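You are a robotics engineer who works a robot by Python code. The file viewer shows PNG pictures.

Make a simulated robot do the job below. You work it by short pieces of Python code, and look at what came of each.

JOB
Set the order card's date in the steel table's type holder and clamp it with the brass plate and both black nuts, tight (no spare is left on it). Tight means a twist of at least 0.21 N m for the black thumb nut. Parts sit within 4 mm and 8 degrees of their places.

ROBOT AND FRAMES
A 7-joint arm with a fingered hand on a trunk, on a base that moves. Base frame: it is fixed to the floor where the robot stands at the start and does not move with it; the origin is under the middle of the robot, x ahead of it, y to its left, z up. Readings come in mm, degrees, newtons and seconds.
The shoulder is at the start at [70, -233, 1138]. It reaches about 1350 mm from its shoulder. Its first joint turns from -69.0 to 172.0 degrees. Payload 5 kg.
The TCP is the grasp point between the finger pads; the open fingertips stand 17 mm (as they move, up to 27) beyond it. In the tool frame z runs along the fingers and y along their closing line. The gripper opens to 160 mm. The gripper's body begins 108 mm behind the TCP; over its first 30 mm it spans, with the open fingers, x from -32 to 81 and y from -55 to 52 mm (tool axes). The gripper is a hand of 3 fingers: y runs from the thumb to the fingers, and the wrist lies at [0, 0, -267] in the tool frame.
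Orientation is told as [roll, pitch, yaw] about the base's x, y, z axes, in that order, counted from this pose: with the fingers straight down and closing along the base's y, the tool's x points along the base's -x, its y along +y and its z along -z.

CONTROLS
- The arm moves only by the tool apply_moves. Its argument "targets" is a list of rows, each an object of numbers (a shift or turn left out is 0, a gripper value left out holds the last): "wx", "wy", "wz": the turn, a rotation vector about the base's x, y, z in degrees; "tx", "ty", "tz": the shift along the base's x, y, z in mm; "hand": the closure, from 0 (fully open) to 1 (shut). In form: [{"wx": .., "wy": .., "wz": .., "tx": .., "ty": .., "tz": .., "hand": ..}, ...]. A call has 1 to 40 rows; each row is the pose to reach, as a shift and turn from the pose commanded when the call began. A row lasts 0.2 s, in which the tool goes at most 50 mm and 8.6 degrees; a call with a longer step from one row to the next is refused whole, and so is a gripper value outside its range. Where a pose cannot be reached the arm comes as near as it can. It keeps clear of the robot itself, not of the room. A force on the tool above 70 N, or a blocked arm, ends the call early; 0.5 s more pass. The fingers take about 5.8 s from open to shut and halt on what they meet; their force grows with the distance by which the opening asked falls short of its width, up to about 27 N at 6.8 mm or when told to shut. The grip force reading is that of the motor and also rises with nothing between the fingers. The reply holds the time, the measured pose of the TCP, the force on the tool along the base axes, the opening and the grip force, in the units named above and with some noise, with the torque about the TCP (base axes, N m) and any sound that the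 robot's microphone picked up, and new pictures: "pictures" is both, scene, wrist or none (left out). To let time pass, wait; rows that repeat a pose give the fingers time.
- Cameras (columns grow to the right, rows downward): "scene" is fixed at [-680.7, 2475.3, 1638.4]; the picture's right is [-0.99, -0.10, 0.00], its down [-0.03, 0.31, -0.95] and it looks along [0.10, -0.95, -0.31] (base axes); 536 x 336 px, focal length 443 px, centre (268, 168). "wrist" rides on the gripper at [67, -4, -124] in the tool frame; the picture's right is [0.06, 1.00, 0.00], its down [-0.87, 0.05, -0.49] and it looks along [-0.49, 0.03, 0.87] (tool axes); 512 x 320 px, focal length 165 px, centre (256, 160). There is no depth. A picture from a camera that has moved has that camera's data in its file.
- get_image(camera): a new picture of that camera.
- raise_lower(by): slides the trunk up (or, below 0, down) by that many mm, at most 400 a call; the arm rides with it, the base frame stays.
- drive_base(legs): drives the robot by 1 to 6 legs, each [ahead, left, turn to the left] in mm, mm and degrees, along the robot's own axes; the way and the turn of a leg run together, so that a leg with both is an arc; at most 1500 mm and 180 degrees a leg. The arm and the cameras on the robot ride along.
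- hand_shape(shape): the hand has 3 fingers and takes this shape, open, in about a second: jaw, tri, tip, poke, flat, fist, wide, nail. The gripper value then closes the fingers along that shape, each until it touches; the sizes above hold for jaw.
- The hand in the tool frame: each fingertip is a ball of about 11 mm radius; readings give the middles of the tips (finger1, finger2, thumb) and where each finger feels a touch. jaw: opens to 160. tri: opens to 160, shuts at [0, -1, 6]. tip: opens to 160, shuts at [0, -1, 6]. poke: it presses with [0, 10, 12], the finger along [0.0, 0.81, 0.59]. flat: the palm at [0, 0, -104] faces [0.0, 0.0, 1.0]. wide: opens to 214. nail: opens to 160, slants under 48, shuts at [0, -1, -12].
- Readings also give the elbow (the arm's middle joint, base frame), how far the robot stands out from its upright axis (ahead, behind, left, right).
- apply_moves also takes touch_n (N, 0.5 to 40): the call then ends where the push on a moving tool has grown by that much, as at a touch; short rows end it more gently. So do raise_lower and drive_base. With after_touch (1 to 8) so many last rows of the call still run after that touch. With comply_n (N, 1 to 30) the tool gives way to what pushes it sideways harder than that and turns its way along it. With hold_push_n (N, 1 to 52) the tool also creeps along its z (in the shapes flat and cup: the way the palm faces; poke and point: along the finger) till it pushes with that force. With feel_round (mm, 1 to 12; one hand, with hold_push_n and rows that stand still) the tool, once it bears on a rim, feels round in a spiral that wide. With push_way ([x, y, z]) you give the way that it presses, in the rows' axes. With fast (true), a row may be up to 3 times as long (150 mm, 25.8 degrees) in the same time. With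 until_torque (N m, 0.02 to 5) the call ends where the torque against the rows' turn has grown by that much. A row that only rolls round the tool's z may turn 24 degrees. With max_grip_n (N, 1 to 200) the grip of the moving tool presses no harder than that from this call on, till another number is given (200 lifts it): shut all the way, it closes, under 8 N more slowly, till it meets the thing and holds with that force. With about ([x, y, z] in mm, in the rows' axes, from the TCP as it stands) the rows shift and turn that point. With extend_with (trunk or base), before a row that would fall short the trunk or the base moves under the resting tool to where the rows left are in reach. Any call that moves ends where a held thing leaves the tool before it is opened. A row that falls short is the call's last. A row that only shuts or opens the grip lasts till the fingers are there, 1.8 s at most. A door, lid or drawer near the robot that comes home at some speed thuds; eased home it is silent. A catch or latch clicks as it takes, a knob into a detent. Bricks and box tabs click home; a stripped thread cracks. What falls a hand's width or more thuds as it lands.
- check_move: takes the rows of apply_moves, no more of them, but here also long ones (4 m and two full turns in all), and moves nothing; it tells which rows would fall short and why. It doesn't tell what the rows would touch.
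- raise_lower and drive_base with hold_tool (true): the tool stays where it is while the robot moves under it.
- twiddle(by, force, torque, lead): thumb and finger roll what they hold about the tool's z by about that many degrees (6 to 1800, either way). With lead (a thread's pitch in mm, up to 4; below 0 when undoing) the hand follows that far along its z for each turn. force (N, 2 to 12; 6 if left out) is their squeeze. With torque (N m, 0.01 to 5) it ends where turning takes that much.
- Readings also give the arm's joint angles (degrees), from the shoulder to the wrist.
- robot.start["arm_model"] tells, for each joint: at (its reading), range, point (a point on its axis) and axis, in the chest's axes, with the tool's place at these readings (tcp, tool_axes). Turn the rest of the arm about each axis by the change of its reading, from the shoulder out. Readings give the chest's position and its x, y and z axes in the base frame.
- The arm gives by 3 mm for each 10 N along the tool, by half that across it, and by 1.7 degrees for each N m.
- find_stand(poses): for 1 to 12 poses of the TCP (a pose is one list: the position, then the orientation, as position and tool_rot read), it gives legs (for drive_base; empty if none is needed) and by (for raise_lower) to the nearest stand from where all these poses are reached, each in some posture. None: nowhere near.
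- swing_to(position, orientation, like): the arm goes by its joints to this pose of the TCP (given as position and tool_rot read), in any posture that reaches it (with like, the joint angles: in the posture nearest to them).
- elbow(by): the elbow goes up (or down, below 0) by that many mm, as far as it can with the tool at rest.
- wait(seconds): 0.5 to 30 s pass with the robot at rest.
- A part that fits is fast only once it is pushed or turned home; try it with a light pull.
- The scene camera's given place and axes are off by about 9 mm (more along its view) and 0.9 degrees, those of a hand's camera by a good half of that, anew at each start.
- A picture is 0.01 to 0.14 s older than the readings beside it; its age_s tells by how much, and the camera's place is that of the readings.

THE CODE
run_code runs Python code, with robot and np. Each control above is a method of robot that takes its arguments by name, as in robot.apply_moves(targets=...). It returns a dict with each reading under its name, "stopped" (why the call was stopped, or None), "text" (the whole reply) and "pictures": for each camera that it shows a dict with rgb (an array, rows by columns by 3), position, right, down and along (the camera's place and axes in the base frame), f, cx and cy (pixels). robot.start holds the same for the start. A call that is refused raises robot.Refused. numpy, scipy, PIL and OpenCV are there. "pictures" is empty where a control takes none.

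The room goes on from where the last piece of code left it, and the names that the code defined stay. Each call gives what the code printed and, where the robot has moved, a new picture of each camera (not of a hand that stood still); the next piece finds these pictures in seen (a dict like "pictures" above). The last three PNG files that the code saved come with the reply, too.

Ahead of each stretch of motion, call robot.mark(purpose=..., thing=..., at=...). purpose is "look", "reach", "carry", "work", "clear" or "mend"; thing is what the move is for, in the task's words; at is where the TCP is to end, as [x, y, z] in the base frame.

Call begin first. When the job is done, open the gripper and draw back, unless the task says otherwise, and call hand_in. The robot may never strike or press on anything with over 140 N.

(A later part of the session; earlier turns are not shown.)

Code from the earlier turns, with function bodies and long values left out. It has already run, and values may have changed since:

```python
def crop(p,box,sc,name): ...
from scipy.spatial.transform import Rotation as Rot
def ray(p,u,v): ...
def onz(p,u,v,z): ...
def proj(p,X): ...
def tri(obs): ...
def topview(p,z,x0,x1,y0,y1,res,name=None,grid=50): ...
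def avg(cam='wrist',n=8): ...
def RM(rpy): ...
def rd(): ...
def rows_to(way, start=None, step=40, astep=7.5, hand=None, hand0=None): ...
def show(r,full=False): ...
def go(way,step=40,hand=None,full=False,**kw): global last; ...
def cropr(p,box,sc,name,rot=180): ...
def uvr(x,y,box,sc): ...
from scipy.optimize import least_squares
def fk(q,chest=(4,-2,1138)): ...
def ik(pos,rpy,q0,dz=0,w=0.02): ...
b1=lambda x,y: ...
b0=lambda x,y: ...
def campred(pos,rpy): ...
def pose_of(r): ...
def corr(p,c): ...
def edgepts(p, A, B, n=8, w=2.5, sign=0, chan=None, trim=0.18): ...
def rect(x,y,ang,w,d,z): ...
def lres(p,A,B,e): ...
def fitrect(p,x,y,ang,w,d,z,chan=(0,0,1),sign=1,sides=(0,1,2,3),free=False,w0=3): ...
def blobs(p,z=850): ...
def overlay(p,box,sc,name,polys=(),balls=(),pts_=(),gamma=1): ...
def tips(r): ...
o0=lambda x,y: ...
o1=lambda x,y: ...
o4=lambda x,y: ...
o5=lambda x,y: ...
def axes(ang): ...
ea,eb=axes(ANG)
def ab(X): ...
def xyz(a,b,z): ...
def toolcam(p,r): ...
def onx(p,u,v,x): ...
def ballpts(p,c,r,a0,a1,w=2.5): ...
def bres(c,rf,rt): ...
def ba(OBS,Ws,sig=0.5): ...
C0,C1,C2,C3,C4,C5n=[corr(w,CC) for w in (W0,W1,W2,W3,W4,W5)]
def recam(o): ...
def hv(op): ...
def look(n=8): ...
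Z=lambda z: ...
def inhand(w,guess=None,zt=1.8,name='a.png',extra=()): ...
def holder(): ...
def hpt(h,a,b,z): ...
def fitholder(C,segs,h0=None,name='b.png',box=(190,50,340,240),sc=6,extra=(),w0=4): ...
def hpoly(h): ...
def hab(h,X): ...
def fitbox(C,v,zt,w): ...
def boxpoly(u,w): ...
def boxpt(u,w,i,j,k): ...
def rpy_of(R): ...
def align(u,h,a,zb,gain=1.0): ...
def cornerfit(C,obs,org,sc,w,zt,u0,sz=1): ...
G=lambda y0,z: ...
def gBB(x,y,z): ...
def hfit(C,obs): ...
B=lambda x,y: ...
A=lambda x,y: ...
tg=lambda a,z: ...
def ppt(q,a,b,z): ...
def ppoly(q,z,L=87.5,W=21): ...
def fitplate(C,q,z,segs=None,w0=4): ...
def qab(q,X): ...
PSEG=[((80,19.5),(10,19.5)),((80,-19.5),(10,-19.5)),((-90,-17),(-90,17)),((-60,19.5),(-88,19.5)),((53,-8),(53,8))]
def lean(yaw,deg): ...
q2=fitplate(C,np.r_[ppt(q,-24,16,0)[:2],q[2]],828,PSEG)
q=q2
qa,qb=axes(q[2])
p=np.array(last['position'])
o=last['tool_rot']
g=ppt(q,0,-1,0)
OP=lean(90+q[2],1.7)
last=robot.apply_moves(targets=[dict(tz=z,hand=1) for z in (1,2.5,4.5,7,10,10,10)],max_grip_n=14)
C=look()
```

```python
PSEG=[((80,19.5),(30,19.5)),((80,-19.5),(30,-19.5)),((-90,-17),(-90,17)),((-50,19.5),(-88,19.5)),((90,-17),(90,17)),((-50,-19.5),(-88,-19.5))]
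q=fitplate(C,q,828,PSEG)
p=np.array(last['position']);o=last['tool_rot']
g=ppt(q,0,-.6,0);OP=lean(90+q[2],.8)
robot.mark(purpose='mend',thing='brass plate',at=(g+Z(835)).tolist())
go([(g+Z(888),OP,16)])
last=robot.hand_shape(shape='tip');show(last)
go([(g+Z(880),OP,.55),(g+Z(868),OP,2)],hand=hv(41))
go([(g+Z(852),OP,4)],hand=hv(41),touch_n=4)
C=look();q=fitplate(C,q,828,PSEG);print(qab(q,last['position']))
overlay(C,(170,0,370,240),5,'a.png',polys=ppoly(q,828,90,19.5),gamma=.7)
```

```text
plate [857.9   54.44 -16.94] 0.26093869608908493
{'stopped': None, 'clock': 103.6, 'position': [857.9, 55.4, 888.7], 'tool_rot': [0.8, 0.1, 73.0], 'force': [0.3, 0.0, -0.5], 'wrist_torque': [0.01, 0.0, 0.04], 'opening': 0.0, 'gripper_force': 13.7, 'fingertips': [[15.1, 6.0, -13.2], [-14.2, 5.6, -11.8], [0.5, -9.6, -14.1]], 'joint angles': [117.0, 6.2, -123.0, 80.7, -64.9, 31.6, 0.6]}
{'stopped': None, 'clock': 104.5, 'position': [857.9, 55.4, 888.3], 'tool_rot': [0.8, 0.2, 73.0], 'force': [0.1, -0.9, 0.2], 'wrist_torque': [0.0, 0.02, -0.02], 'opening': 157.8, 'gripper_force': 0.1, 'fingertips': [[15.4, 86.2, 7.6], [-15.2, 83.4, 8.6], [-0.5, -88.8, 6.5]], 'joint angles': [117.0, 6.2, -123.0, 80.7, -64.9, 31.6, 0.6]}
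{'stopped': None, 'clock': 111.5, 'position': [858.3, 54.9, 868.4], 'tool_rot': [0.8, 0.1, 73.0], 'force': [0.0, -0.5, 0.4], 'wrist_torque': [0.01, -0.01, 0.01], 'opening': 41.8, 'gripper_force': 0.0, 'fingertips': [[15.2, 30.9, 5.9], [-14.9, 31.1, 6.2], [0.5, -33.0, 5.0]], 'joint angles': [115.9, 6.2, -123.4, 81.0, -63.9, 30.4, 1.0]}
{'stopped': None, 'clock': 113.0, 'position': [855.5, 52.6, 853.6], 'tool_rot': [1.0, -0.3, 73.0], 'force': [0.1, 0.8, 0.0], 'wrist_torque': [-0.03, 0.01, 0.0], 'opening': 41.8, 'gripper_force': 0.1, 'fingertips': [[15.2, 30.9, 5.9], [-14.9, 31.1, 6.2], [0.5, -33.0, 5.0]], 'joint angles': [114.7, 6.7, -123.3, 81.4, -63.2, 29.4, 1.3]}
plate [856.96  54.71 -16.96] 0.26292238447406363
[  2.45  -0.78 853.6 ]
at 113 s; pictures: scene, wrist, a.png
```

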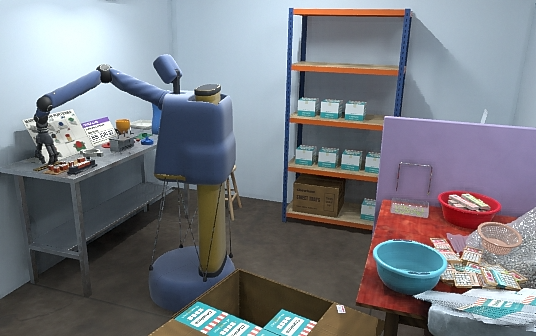

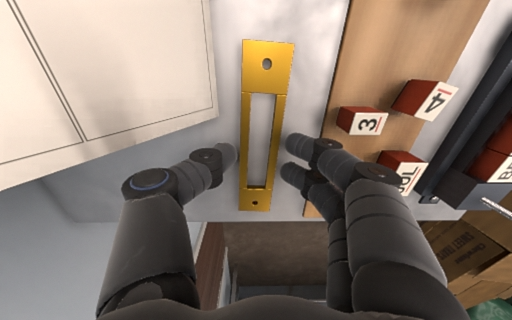

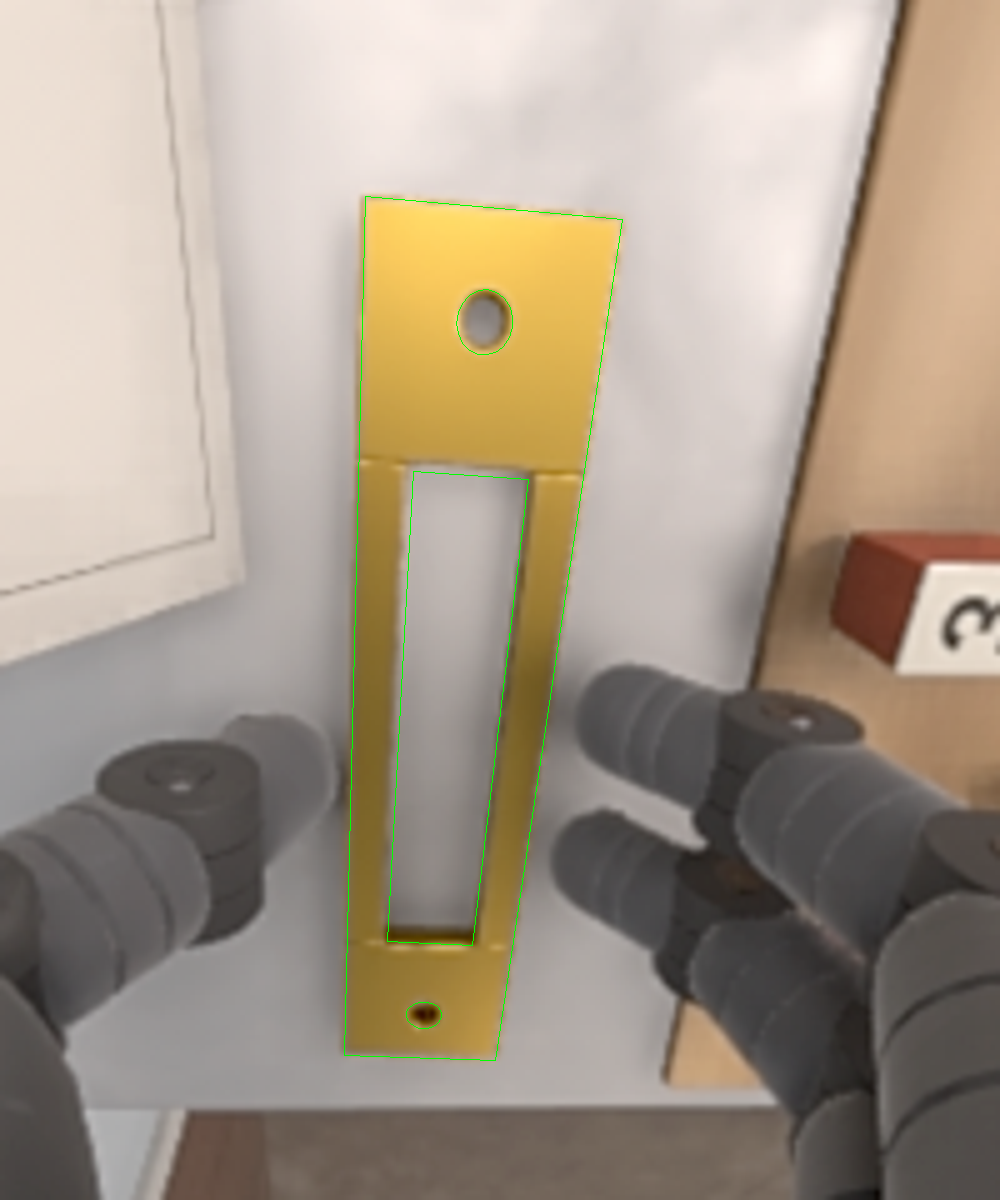

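```python
g=ppt(q,0.5,-.6,0)
go([(g+Z(842),OP,4),(g+Z(833),OP,1.2)],touch_n=4,full=True)
last=robot.apply_moves(targets=[dict()]*3,hold_push_n=13);show(last,True)
```

```text
clock: 115.0
position: [856.2, 57.3, 837.1]
tool_rot: [0.4, 0.0, 72.9]
force: [-0.1, -0.9, 0.8]
wrist_torque: [-0.02, -0.08, -0.02]
opening: 41.8
gripper_force: 0.0
shape: tip
fingertips: [[15.2, 30.9, 5.9], [-14.9, 31.1, 6.2], [0.5, -33.0, 5.0]]
touch: [-, -, [1.5, -37.8, 18.1]]
joint angles: [113.8, 6.2, -123.4, 81.4, -62.9, 27.9, 1.8]
elbow: [595.3, -263.1, 1347.7]
joints allow a turn about the tool's z of: [180.0, -190.0]
trunk travel left (down, up): [-529.0, 411.0]
robot x, y, heading: [-1.0, 1.2, -0.1]
stands out: [941.0, 280.0, 280.0, 359.0]
chest position: [5.8, -1.8, 1138.9]
chest axes: [[1.0, 0.0, -0.0053], [0.0, 1.0, 0.0018], [0.0053, -0.0018, 1.0]]
stopped in row 7: the force on the tool changed by as much as was asked; the commanded pose now lies on the row's line, as far along as the tool got
clock: 115.7
position: [856.5, 57.3, 836.7]
tool_rot: [0.2, -0.2, 72.9]
force: [-0.3, -1.2, 11.5]
mean force: [0.31, -1.01, 7.82]
wrist_torque: [-0.03, -0.13, 0.0]
opening: 41.6
gripper_force: 0.0
shape: tip
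fingertips: [[15.2, 30.9, 5.9], [-14.9, 31.1, 6.2], [0.0, -31.9, 4.9]]
touch: [[17.9, 30.1, 17.9], [-14.2, 29.8, 19.1], [1.9, -36.0, 18.0]]
joint angles: [113.7, 6.3, -123.4, 81.3, -62.8, 27.7, 1.8]
elbow: [591.6, -260.6, 1346.4]
joints allow a turn about the tool's z of: [180.0, -190.0]
trunk travel left (down, up): [-529.0, 411.0]
robot x, y, heading: [-1.0, 1.2, -0.1]
stands out: [941.0, 280.0, 280.0, 359.0]
chest position: [5.7, -2.6, 1138.5]
chest axes: [[1.0, -0.0001, -0.0042], [0.0001, 1.0, 0.0019], [0.0042, -0.0019, 1.0]]
at 116 s; pictures: scene, wrist
```

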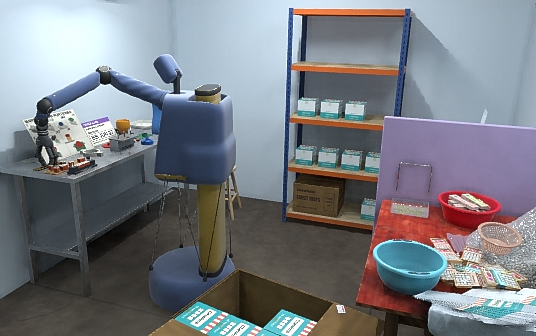

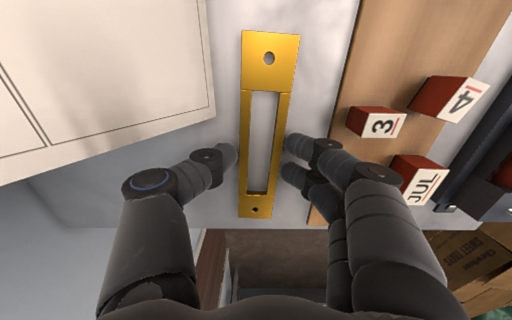

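```python
last=robot.apply_moves(targets=[dict(hand=hv(30.5))]*2,max_grip_n=22,hold_push_n=6);show(last,True)
C=look()
overlay(C,(200,110,330,210),9,'a.png',gamma=.7)
```

```text
clock: 116.7
position: [856.4, 57.6, 836.6]
tool_rot: [0.2, -0.1, 72.9]
force: [1.4, 0.6, 5.1]
mean force: [1.27, 0.08, 6.0]
wrist_torque: [-0.08, -0.15, 0.01]
opening: 36.1
gripper_force: 4.7
shape: tip
fingertips: [[14.6, 26.9, 6.7], [-15.6, 26.5, 5.9], [-0.3, -29.2, 3.9]]
touch: [[14.7, 18.5, 10.2], [-14.7, 18.8, 9.2], [0.7, -28.3, 15.0]]
joint angles: [113.7, 6.3, -123.4, 81.4, -62.9, 27.7, 1.8]
elbow: [589.8, -263.4, 1346.4]
joints allow a turn about the tool's z of: [180.0, -190.0]
trunk travel left (down, up): [-529.0, 411.0]
robot x, y, heading: [-1.0, 1.2, -0.1]
stands out: [939.0, 280.0, 280.0, 359.0]
chest position: [5.4, -1.8, 1139.0]
chest axes: [[1.0, 0.0001, -0.005], [-0.0001, 1.0, 0.0018], [0.005, -0.0018, 1.0]]
at 117 s; pictures: scene, wrist, a.png
```

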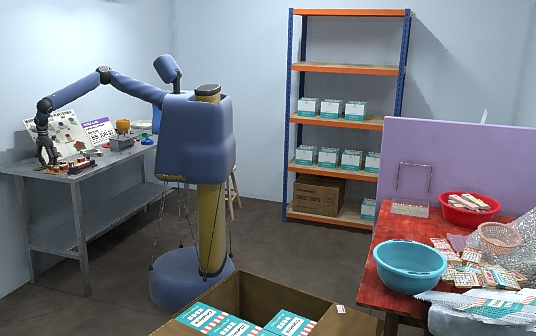

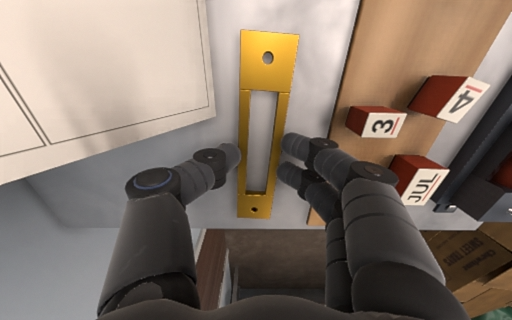

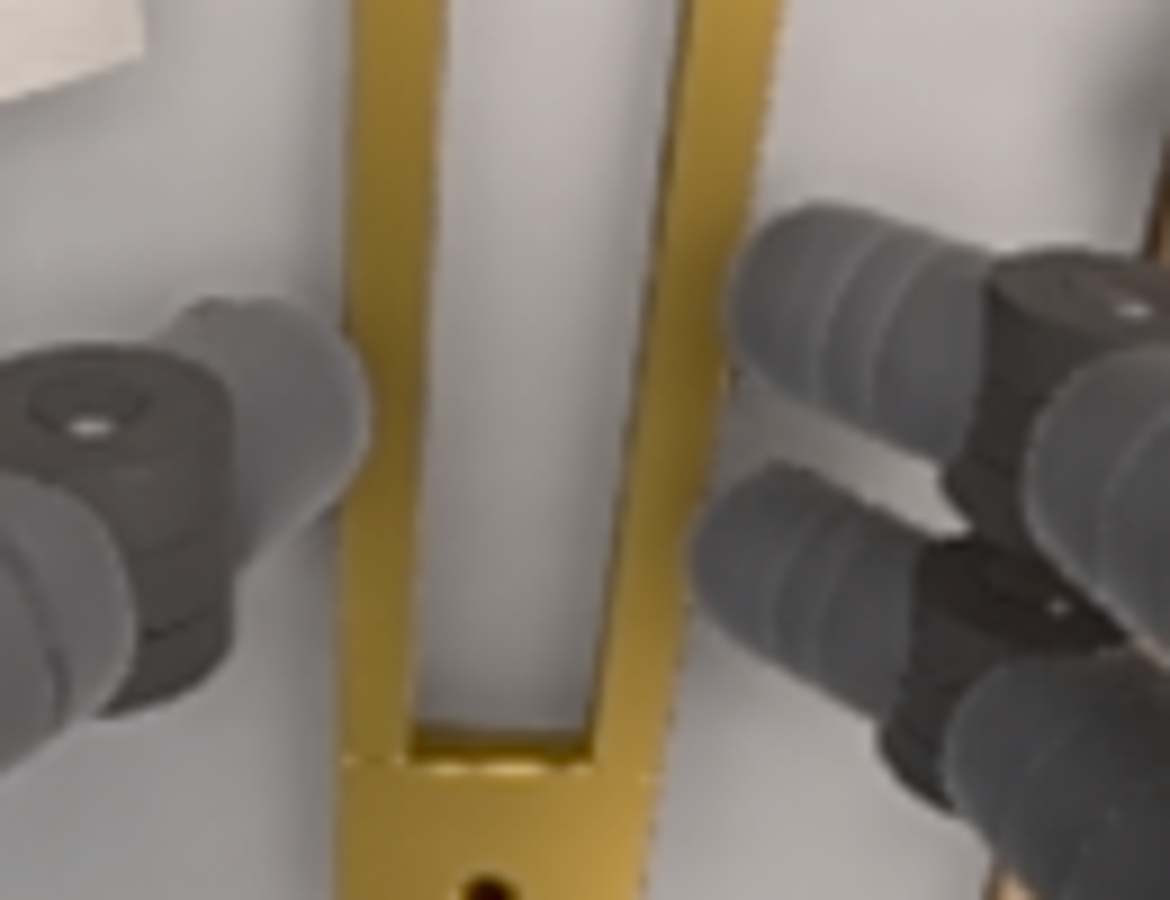

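```python
def brief(r):
    print([l for l in r['text'].split('\n') if l.split(':')[0] in('clock','position','force','mean force','wrist_torque','opening','gripper_force','fingertips','touch') or 'stop' in l or 'sound' in l])
last=robot.apply_moves(targets=[dict(tz=1.5)]*4);brief(last)
```

```text
['clock: 117.6', 'position: [856.6, 57.3, 836.8]', 'force: [0.1, 1.1, 3.2]', 'mean force: [0.68, 1.31, 3.09]', 'wrist_torque: [0.01, -0.05, 0.01]', 'opening: 35.8', 'gripper_force: 4.9', 'fingertips: [[14.6, 26.9, 6.7], [-15.6, 26.5, 5.9], [-0.3, -29.2, 3.9]]', 'touch: [[15.1, 18.7, 10.9], [-15.2, 19.2, 11.1], [1.2, -24.8, 12.7]]']
at 118 s; pictures: scene, wrist
```

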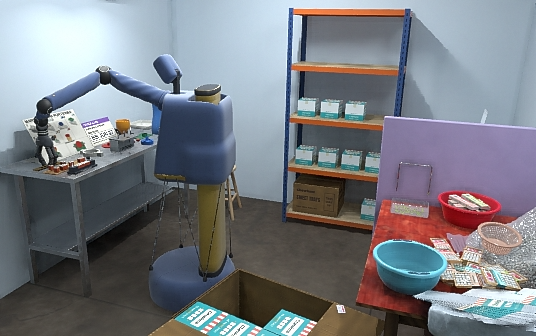

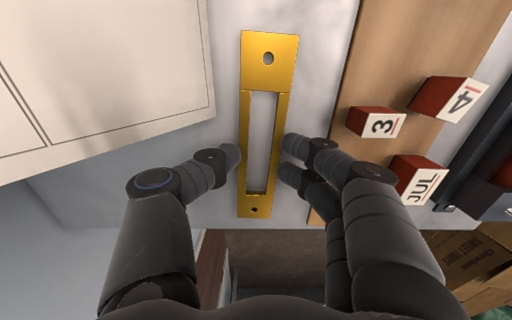

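```python
last=robot.apply_moves(targets=[dict(tz=1.4)]*3);brief(last)
last=robot.apply_moves(targets=[dict(hand=1)]*4,max_grip_n=20);brief(last)
```

```text
['clock: 118.6', 'position: [857.4, 56.6, 839.3]', 'force: [0.4, 0.5, 1.8]', 'mean force: [0.3, 0.78, 1.84]', 'wrist_torque: [0.0, -0.05, 0.01]', 'opening: 35.1', 'gripper_force: 5.4', 'fingertips: [[14.6, 26.9, 6.7], [-15.6, 26.5, 5.9], [0.5, -28.4, 4.6]]', 'touch: [[14.8, 19.2, 11.6], [-14.7, 18.1, 12.4], [0.1, -21.0, 10.9]]']
['clock: 119.6', 'position: [857.4, 56.7, 839.6]', 'force: [0.1, -0.5, 2.7]', 'mean force: [-0.13, -0.1, 2.81]', 'wrist_torque: [0.02, 0.03, 0.02]', 'opening: 34.2', 'gripper_force: 4.8', 'fingertips: [[14.6, 26.9, 6.7], [-15.1, 25.9, 5.8], [0.5, -28.4, 4.6]]', 'touch: [[15.2, 18.6, 12.1], [-15.0, 19.0, 11.3], [-0.5, -21.4, 11.1]]']
at 120 s; pictures: scene, wrist
```

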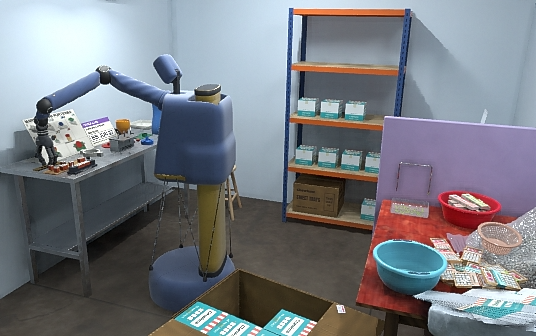

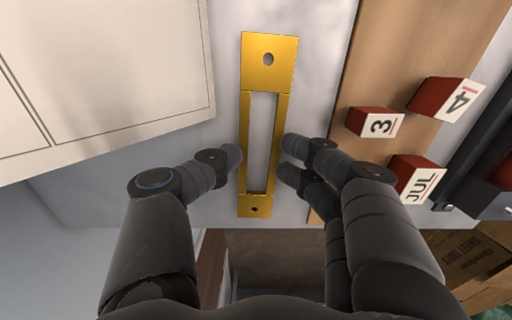

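```python
C=look();q=fitplate(C,q,827.5,PSEG);print(qab(q,last['position']),ab([q[0],q[1],0]))
def tedge(C,b0,b1,a0=-153,z=820,w=5):
    E=edgepts(C,xyz(a0,b0,z),xyz(a0,b1,z),w=w,trim=0);return np.array([ab(onz(C,*e,z))[:2] for e in E])
print(tedge(C,160,195,z=819.5).T);print(tedge(C,255,290,z=819.5).T)
print(tedge(C1,-40,100).T);print(tedge(C1,130,330).T);print(tedge(C0,130,330).T)
overlay(C,(170,150,370,260),6,'a.png',polys=[[xyz(-153,100,820),xyz(-153,330,820)]],gamma=.7)
crop(avg('scene'),(0,110,130,210),9,'b.png')
```

```text
plate [858.41  54.44 -16.99] 0.1852559265270806
[ -1.87  -1.63 839.6 ] [-35.48 228.79   0.  ]
[[-154.68 -154.73 -154.78 -154.82 -154.88 -154.97 -155.04 -155.01]
 [ 159.72  164.74  169.76  174.78  179.79  184.8   189.8   194.82]]
[[-155.05 -155.05 -155.05 -155.05 -155.28 -155.26 -155.3  -155.27]
 [ 255.09  260.13  265.16  270.18  275.23  280.24  285.27  290.28]]
[[-152.7  -152.86 -152.8  -152.65 -152.78 -152.49 -152.85 -152.97]
 [ -40.08  -22.98   -5.06   13.76   33.62   54.46   76.6    99.95]]
[[-150.81 -150.57 -150.32 -150.72 -148.92 -149.96 -150.09]
 [ 129.44  153.24  178.37  205.13  262.86  295.04  329.05]]
[[-152.33 -152.78 -152.59 -152.31 -152.96 -152.45 -152.13 -152.48]
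 [ 129.94  154.54  180.33  207.36  235.71  265.51  296.85  329.87]]
at 120 s; pictures: a.png, b.png
```

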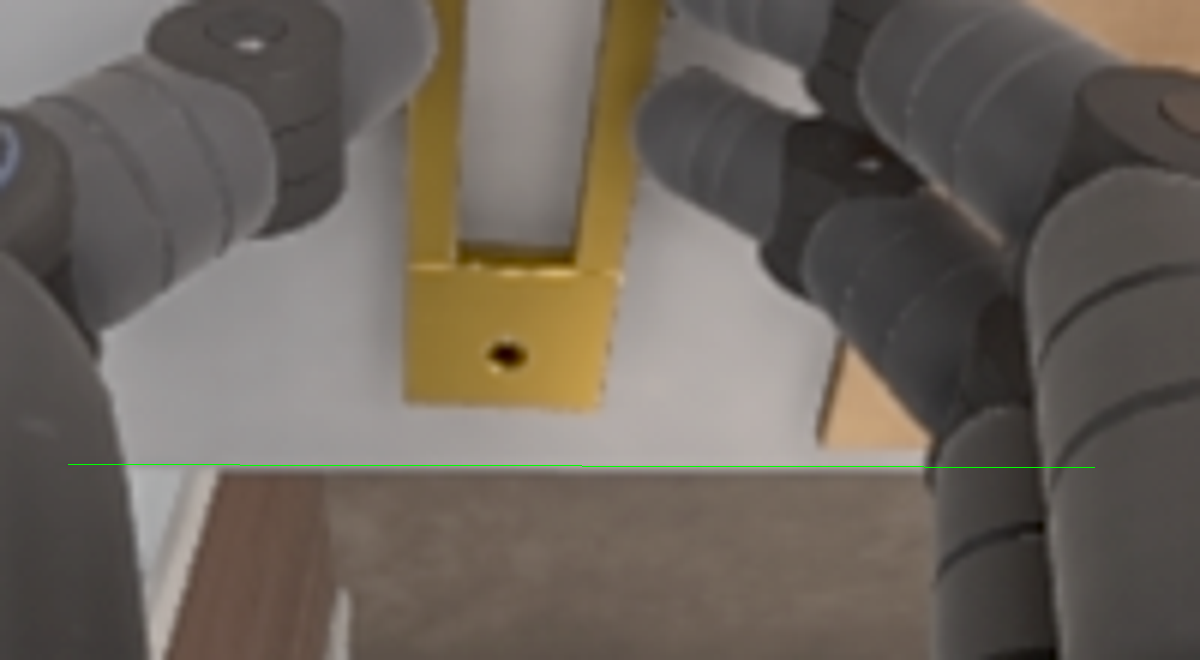

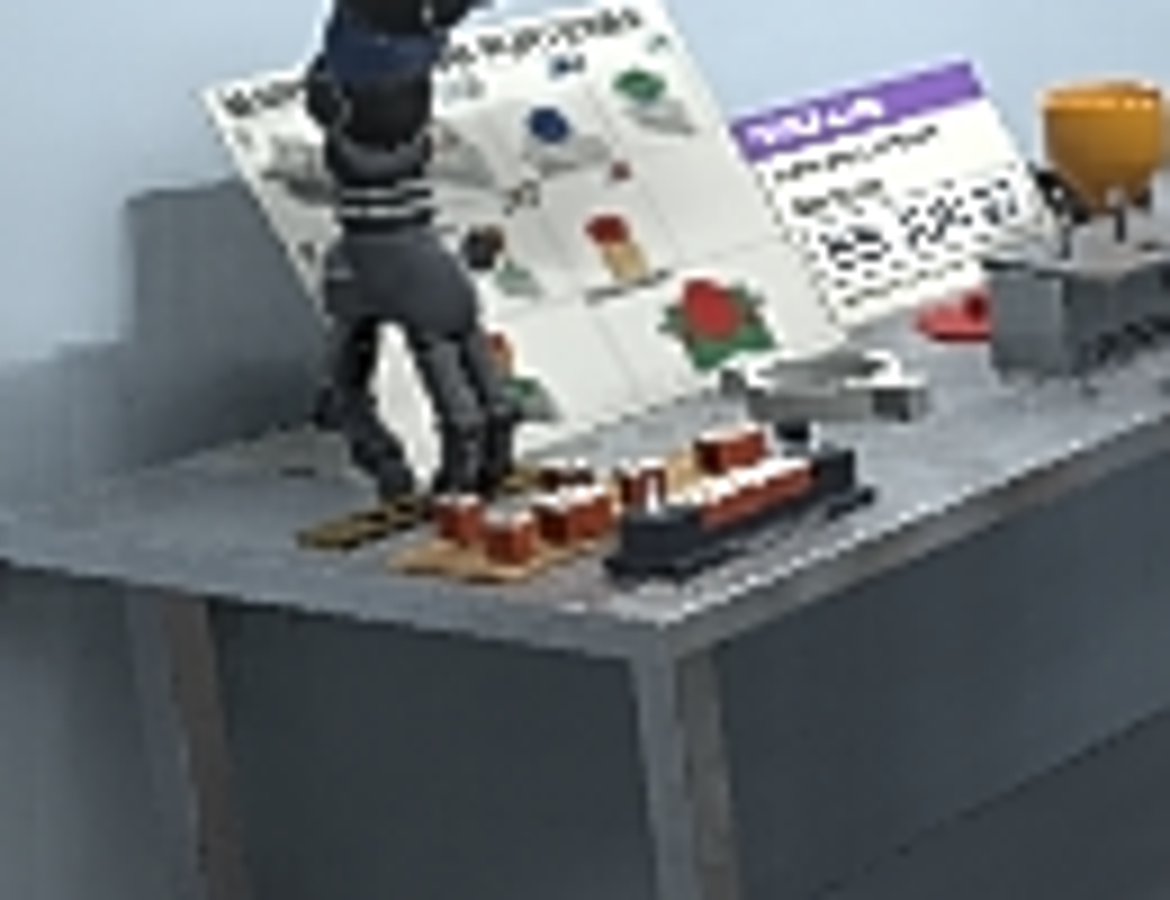

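```python
p=np.array(last['position']);o=last['tool_rot'];o2=[o[0],o[1],o[2]+3]
robot.mark(purpose='mend',thing='brass plate',at=(p-ea*101-Z(2)).tolist())
go([(p-Z(2.2)-ea*.5,o,1.2),(p-Z(2.4)-ea*8,o,4),(p-Z(2.4)-ea*92,o2,7),(p-Z(2.4)-ea*101,o2,3),(p-Z(2.4)-ea*101,o2,3)]);brief(last)
C=look();q=fitplate(C,np.r_[xyz(-136,228.8,0)[:2],-14],827.5,PSEG);print(qab(q,last['position']),ab([q[0],q[1],0]))
overlay(C,(150,0,390,240),5,'a.png',polys=ppoly(q,827.5,90,19.5)+[[xyz(-153,100,820),xyz(-153,330,820)]],gamma=.7)
```

```text
{'stopped': None, 'clock': 123.9, 'position': [881.7, 154.0, 839.5], 'tool_rot': [1.0, 0.2, 76.2], 'force': [-1.6, -2.6, 7.7], 'wrist_torque': [-0.01, 0.0, 0.05], 'opening': 34.0, 'gripper_force': 5.3, 'fingertips': [[15.2, 25.4, 6.1], [-15.1, 25.9, 5.8], [0.5, -28.4, 4.6]], 'joint angles': [111.3, -4.4, -123.6, 67.8, -64.9, 33.3, -3.2]}
['clock: 123.9', 'position: [881.7, 154.0, 839.5]', 'force: [-1.6, -2.6, 7.7]', 'wrist_torque: [-0.01, 0.0, 0.05]', 'opening: 34.0', 'gripper_force: 5.3', 'fingertips: [[15.2, 25.4, 6.1], [-15.1, 25.9, 5.8], [0.5, -28.4, 4.6]]', 'touch: [[14.7, 18.4, 11.5], [-14.5, 19.5, 10.5], [0.5, -21.7, 11.4]]']
plate [880.45 146.49 -14.18] 0.3113165186741788
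[ -7.59  -0.63 839.5 ] [-130.13  228.23    0.  ]
at 124 s; pictures: scene, wrist, a.png
```

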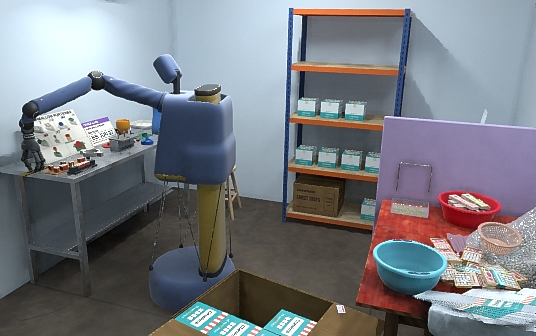

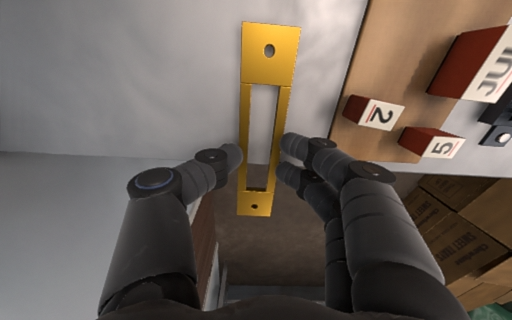

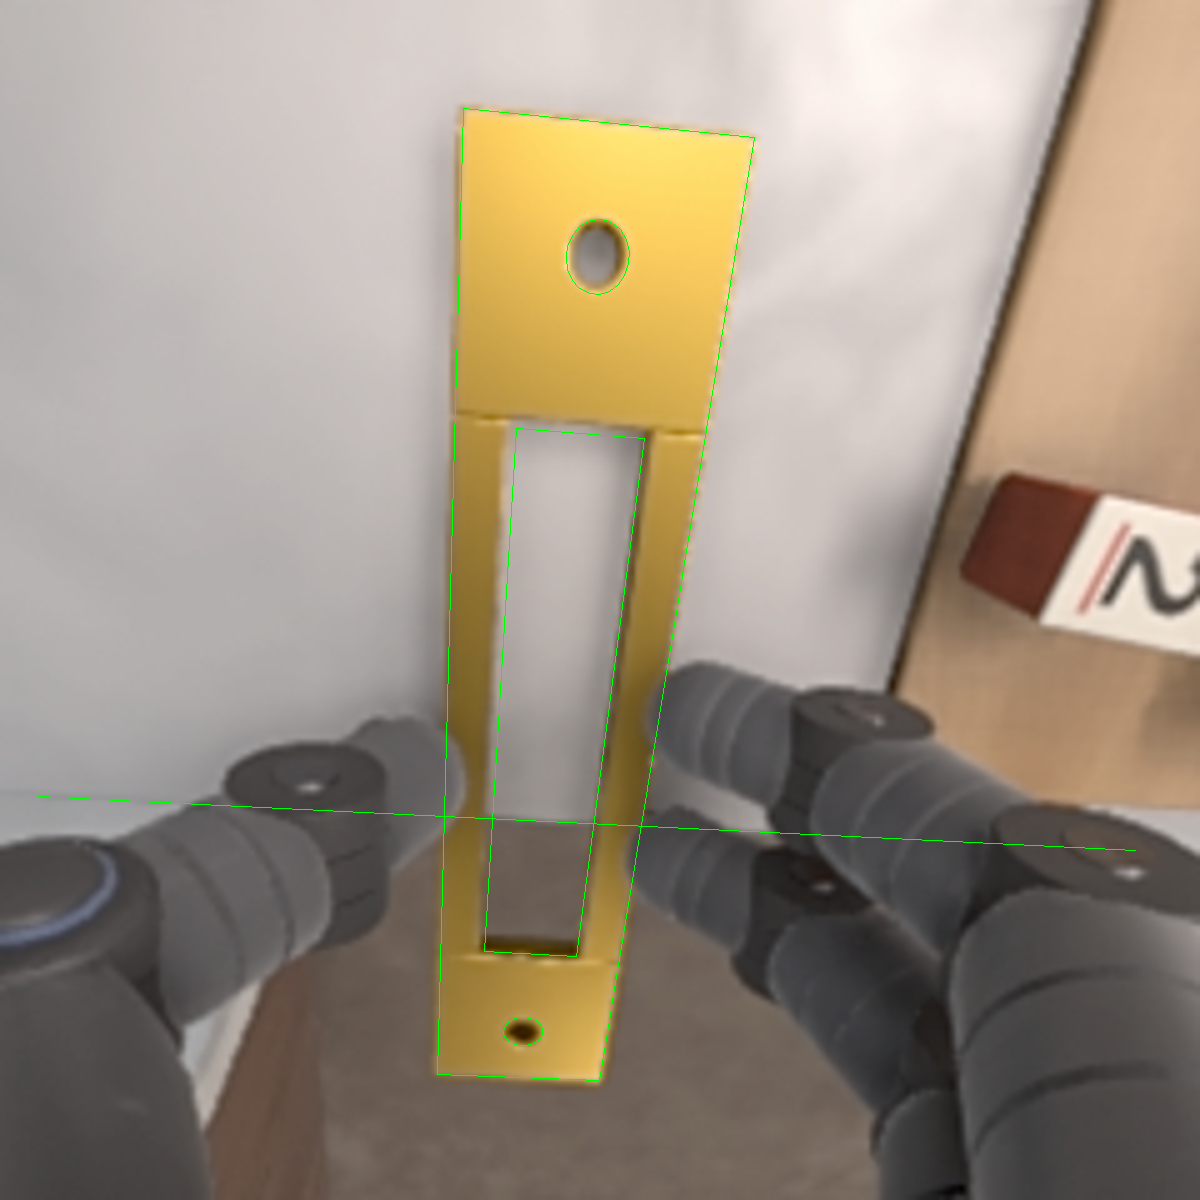

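```python
PL,PW=90,19.5
def p6(u,a,b,z=0):
    R=Rot.from_euler('xyz',[u[3],u[4],u[5]-90],degrees=True).as_matrix();return u[:3]+R@np.array([a,b,z])
def fit6(C,u,segs,w0=4,flat=.05):
    u=np.array(u,float)
    for ww in (w0,2,1.2):
        E=[edgepts(C,p6(u,*a),p6(u,*b),w=ww,chan=(.5,.5,-1),trim=.1,n=10) for a,b in segs]
        r=least_squares(lambda x:np.r_[np.concatenate([lres(C,p6(x,*a),p6(x,*b),e) for (a,b),e in zip(segs,E) if len(e)]),x[3:5]*flat],u,loss='soft_l1',f_scale=.3);u=r.x
    print('plate6',u,r.fun.std().round(2));return u
def poly6(u):
    R=lambda a,b:[p6(u,-a,-b),p6(u,a,-b),p6(u,a,b),p6(u,-a,b)]
    return [R(PL,PW),R(53,11)]+[[p6(u,sg*75+4*np.cos(t),4*np.sin(t)) for t in np.linspace(0,6.28,20)] for sg in(-1,1)]
u=fit6(C,[q[0],q[1],828,0,0,q[2]],PSEG);print(RM(last['tool_rot']).T@(u[:3]-last['position']))
u=fit6(C,[q[0],q[1],828,0,0,q[2]],PSEG,flat=5);print(RM(last['tool_rot']).T@(u[:3]-last['position']))
p=np.array(last['position']);o=last['tool_rot']
go([(p-ea*8.5+Z(.8),o,2)]);brief(last)
last=robot.apply_moves(targets=[dict(tz=2,hand=hv(46)),dict(tz=5,hand=hv(46)),dict(tz=9,hand=hv(46))]);brief(last)
C=look();u=fit6(C,u-np.r_[ea*8,0,0,0],PSEG);print(ab(u[:3]))
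u=fit6(C,u,PSEG,flat=5);print(ab(u[:3]))
print(tedge(C,222,236,a0=-152,z=u[2]-8,w=3).T);print(tedge(C,300,340,a0=-152,z=u[2]-8,w=3).T)
overlay(C,(150,0,390,240),5,'a.png',polys=poly6(u)+[[xyz(-153,100,820),xyz(-153,330,820)]],gamma=.7)
```

```text
plate6 [880.61 146.64 828.48  -1.26  -0.28 -14.17] 0.17
[ 7.37 -0.89 11.03]
plate6 [880.52 146.56 828.32  -0.01  -0.04 -14.19] 0.2
[ 7.47 -0.82 11.2 ]
{'stopped': None, 'clock': 125.4, 'position': [884.0, 161.7, 838.5], 'tool_rot': [0.9, 0.1, 76.3], 'force': [-1.3, -2.4, 6.2], 'wrist_torque': [-0.02, -0.04, 0.02], 'opening': 33.9, 'gripper_force': 5.2, 'fingertips': [[15.2, 25.4, 6.1], [-15.1, 25.9, 5.8], [0.5, -28.4, 4.6]], 'joint angles': [111.7, -5.5, -124.5, 66.9, -64.0, 34.4, -2.8]}
['clock: 125.4', 'position: [884.0, 161.7, 838.5]', 'force: [-1.3, -2.4, 6.2]', 'wrist_torque: [-0.02, -0.04, 0.02]', 'opening: 33.9', 'gripper_force: 5.2', 'fingertips: [[15.2, 25.4, 6.1], [-15.1, 25.9, 5.8], [0.5, -28.4, 4.6]]', 'touch: [[14.9, 19.3, 11.9], [-14.7, 18.8, 12.0], [-0.1, -20.9, 11.1]]']
['clock: 126.4', 'position: [881.7, 161.4, 845.9]', 'force: [-0.6, 0.5, 0.5]', 'wrist_torque: [0.01, -0.04, -0.03]', 'opening: 45.3', 'gripper_force: 0.1', 'fingertips: [[14.9, 33.2, 6.1], [-14.3, 32.7, 6.8], [-0.2, -33.8, 3.8]]']
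plate6 [883.78 155.36 828.77  -1.45  -0.27 -14.13] 0.17
[-139.54  229.34  828.77]
plate6 [883.69 155.28 828.62  -0.01  -0.03 -14.15] 0.19
[-139.45  229.28  828.62]
[[-153.26 -153.33 -153.42 -153.43 -153.45 -153.29 -153.27 -153.12]
 [ 221.94  223.95  225.96  227.97  229.98  231.99  233.99  235.99]]
[[-154.5  -152.49 -152.71 -152.81 -152.48 -152.8  -153.02 -153.04]
 [ 300.44  305.86  311.67  317.43  323.08  328.86  334.61  340.29]]
at 126 s; pictures: scene, wrist, a.png
```

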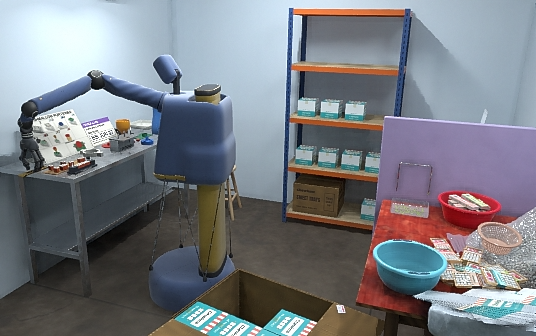

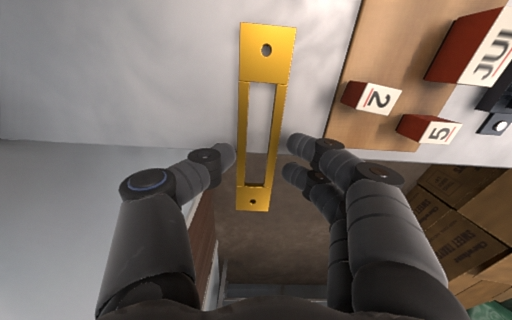

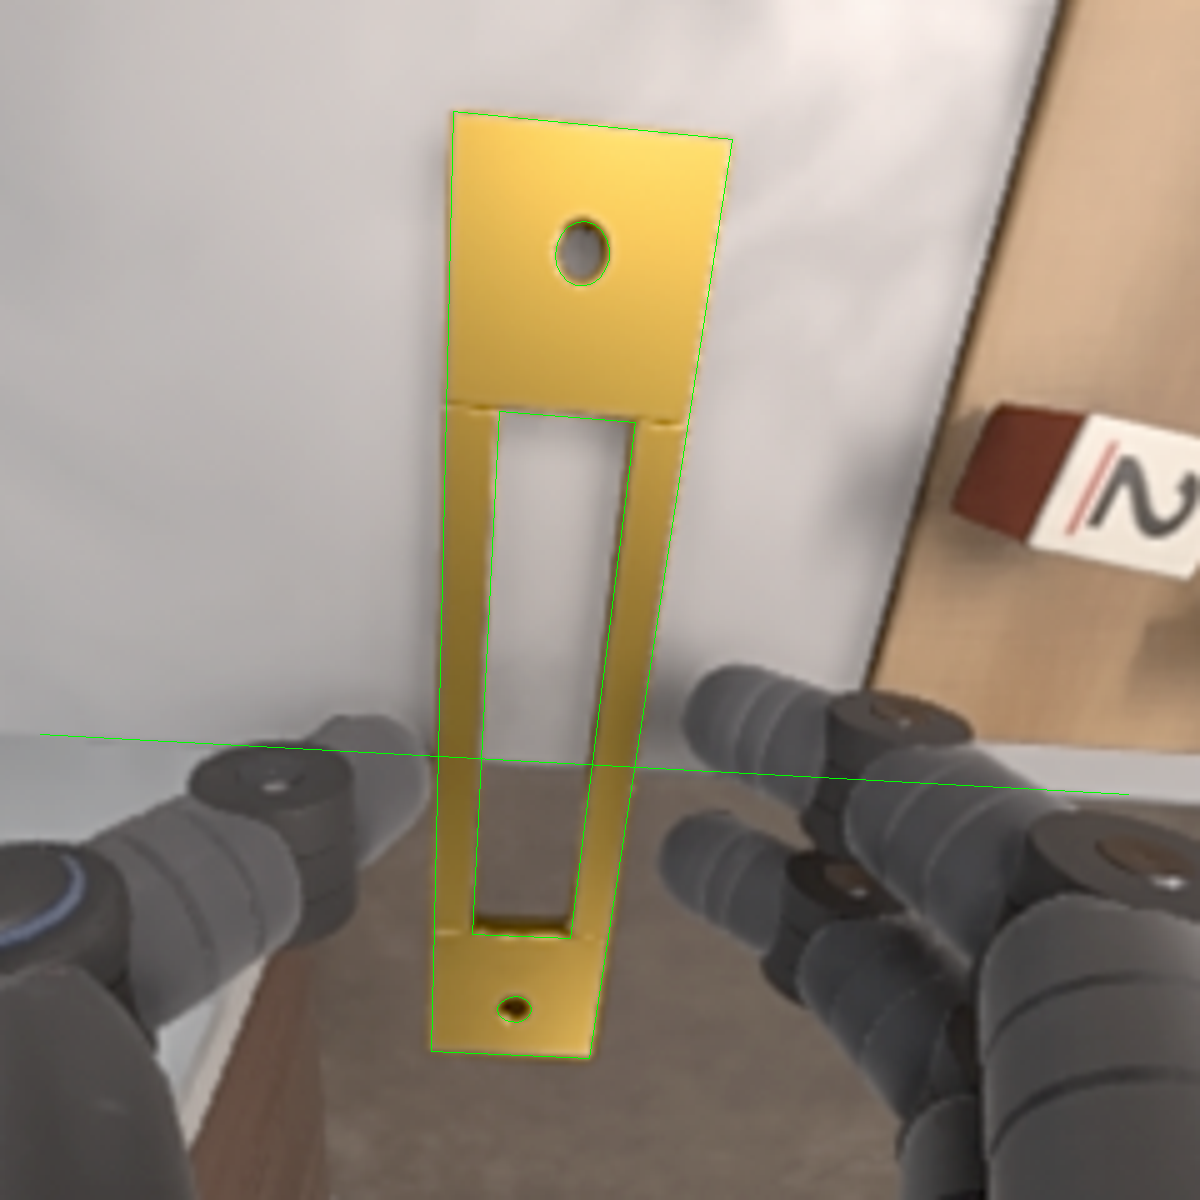

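```python
q=np.array([u[0],u[1],u[5]]);qa,qb=axes(q[2]);zt=u[2]
RG=Rot.from_rotvec(-qa*np.radians(2.0)).as_matrix()@Rot.from_rotvec(qb*np.radians(21)).as_matrix()@RM([0,0,90+q[2]]);OG=rpy_of(RG)
def gp(dz): return ppt(q,-42.5,0,zt-4.4+dz)-RG@[0,-.7,6.2]
for f in ([15,28,6.2],[-15,28,6.2],[0,-29.5,4.6]): print(qab(q,gp(0)+RG@f)-[0,0,zt])
st=(last['position'],last['tool_rot'])
hp=xyz(-42.5,0,0)-RG@[0,-.7,6.2]
print(robot.check_move(targets=rows_to([(gp(21),OG),(gp(0),OG),(gp(20)+qa*60,OG),(gp(80)+qa*80,OG),(hp+Z(905),OG),(hp+Z(862),OG)],st))['text'])
robot.mark(purpose='mend',thing='brass plate',at=gp(0).tolist())
rows=rows_to([(gp(21),OG,4)],st,hand=hv(52))
last=robot.apply_moves(targets=rows+rows[-1:]);show(last)
C=look()
PSEG2=[((60,19.5),(10,19.5)),((60,-19.5),(10,-19.5)),((-90,-17),(-90,17)),((53,-8),(53,8)),((-70,19.5),(-88,19.5)),((-75,-19.5),(-88,-19.5))]
u=fit6(C,u,PSEG2,flat=5);print(ab(u[:3]))
overlay(C,(150,0,390,240),5,'a.png',polys=poly6(u)+[[xyz(-153,100,820),xyz(-153,330,820)]],gamma=.7)
```

```text
[-28.5  -28.87  -8.77]
[-56.5  -28.49   1.97]
[-41.93  28.83  -3.91]
every row is in reach
fingertips at the last pose, as now bent (base frame): [[602.0, 112.0, 859.0], [609.0, 139.0, 869.0], [671.0, 108.0, 864.0]]
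{'stopped': None, 'clock': 128.9, 'position': [892.8, 195.2, 852.1], 'tool_rot': [1.8, -21.2, 75.0], 'force': [0.5, 0.7, -0.6], 'wrist_torque': [0.01, 0.0, 0.02], 'opening': 52.9, 'gripper_force': 0.1, 'fingertips': [[15.0, 37.8, 6.0], [-15.7, 36.8, 6.1], [0.0, -38.4, 3.0]], 'joint angles': [107.1, 7.5, -113.6, 77.2, -50.2, 23.3, 2.6]}
plate6 [882.3  154.19 827.11  -0.01  -0.15 -14.03] 0.22
[-138.06  228.19  827.11]
at 129 s; pictures: scene, wrist, a.png
```

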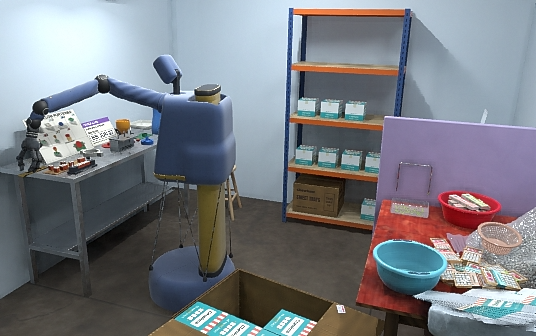

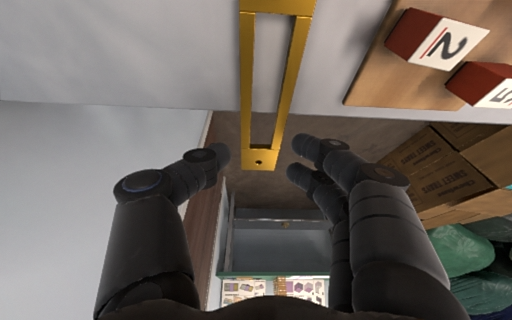

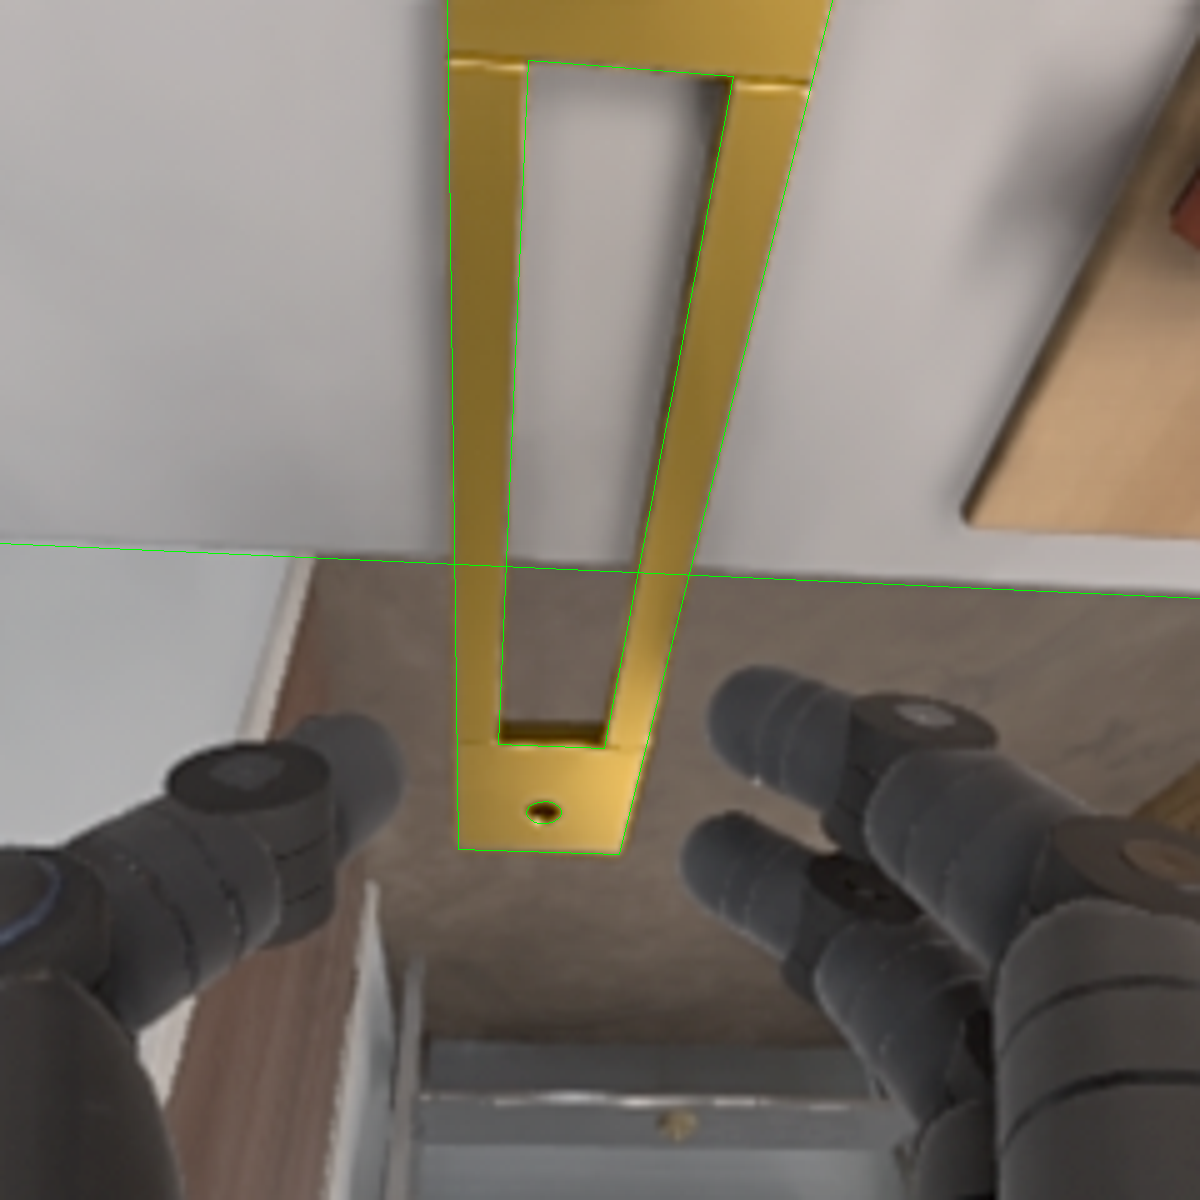

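```python
q=np.array([u[0],u[1],u[5]]);qa,qb=axes(q[2]);zt=u[2]+.3
go([(gp(8),OG,4),(gp(0),OG,2)],touch_n=3);brief(last)
C=look()
PSEG3=[((42,19.5),(5,19.5)),((42,-19.5),(5,-19.5)),((-90,-17),(-90,17)),((-53,-8),(-53,8)),((-70,19.5),(-88,19.5)),((-75,-19.5),(-88,-19.5))]
u=fit6(C,u,PSEG3,flat=5,w0=2.5);print(ab(u[:3]))
def tiprel(u):
    R=Rot.from_euler('xyz',[u[3],u[4],u[5]-90],degrees=True).as_matrix()
    for t in tips(last): print(R.T@(t-u[:3]))
tiprel(u)
overlay(C,(150,0,390,240),5,'a.png',polys=poly6(u)+[[xyz(-153,100,820),xyz(-153,330,820)]],gamma=.7)
```

```text
{'stopped': None, 'clock': 130.8, 'position': [892.3, 194.0, 828.5], 'tool_rot': [2.4, -20.5, 74.9], 'force': [-0.6, -0.4, 0.1], 'wrist_torque': [-0.03, -0.02, -0.02], 'opening': 52.9, 'gripper_force': 0.1, 'fingertips': [[15.0, 37.8, 6.0], [-15.7, 36.8, 6.1], [0.0, -38.4, 3.0]], 'joint angles': [105.8, 7.2, -114.1, 76.8, -50.0, 22.7, 2.2]}
['clock: 130.8', 'position: [892.3, 194.0, 828.5]', 'force: [-0.6, -0.4, 0.1]', 'wrist_torque: [-0.03, -0.02, -0.02]', 'opening: 52.9', 'gripper_force: 0.1', 'fingertips: [[15.0, 37.8, 6.0], [-15.7, 36.8, 6.1], [0.0, -38.4, 3.0]]']
plate6 [882.4  151.76 829.26   0.01   0.34 -14.04] 0.28
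[-135.72  228.87  829.26]
[-31.52 -38.89 -10.33]
[-60.36 -37.37   0.12]
[-44.26  37.61  -5.34]
at 131 s; pictures: scene, wrist, a.png
```

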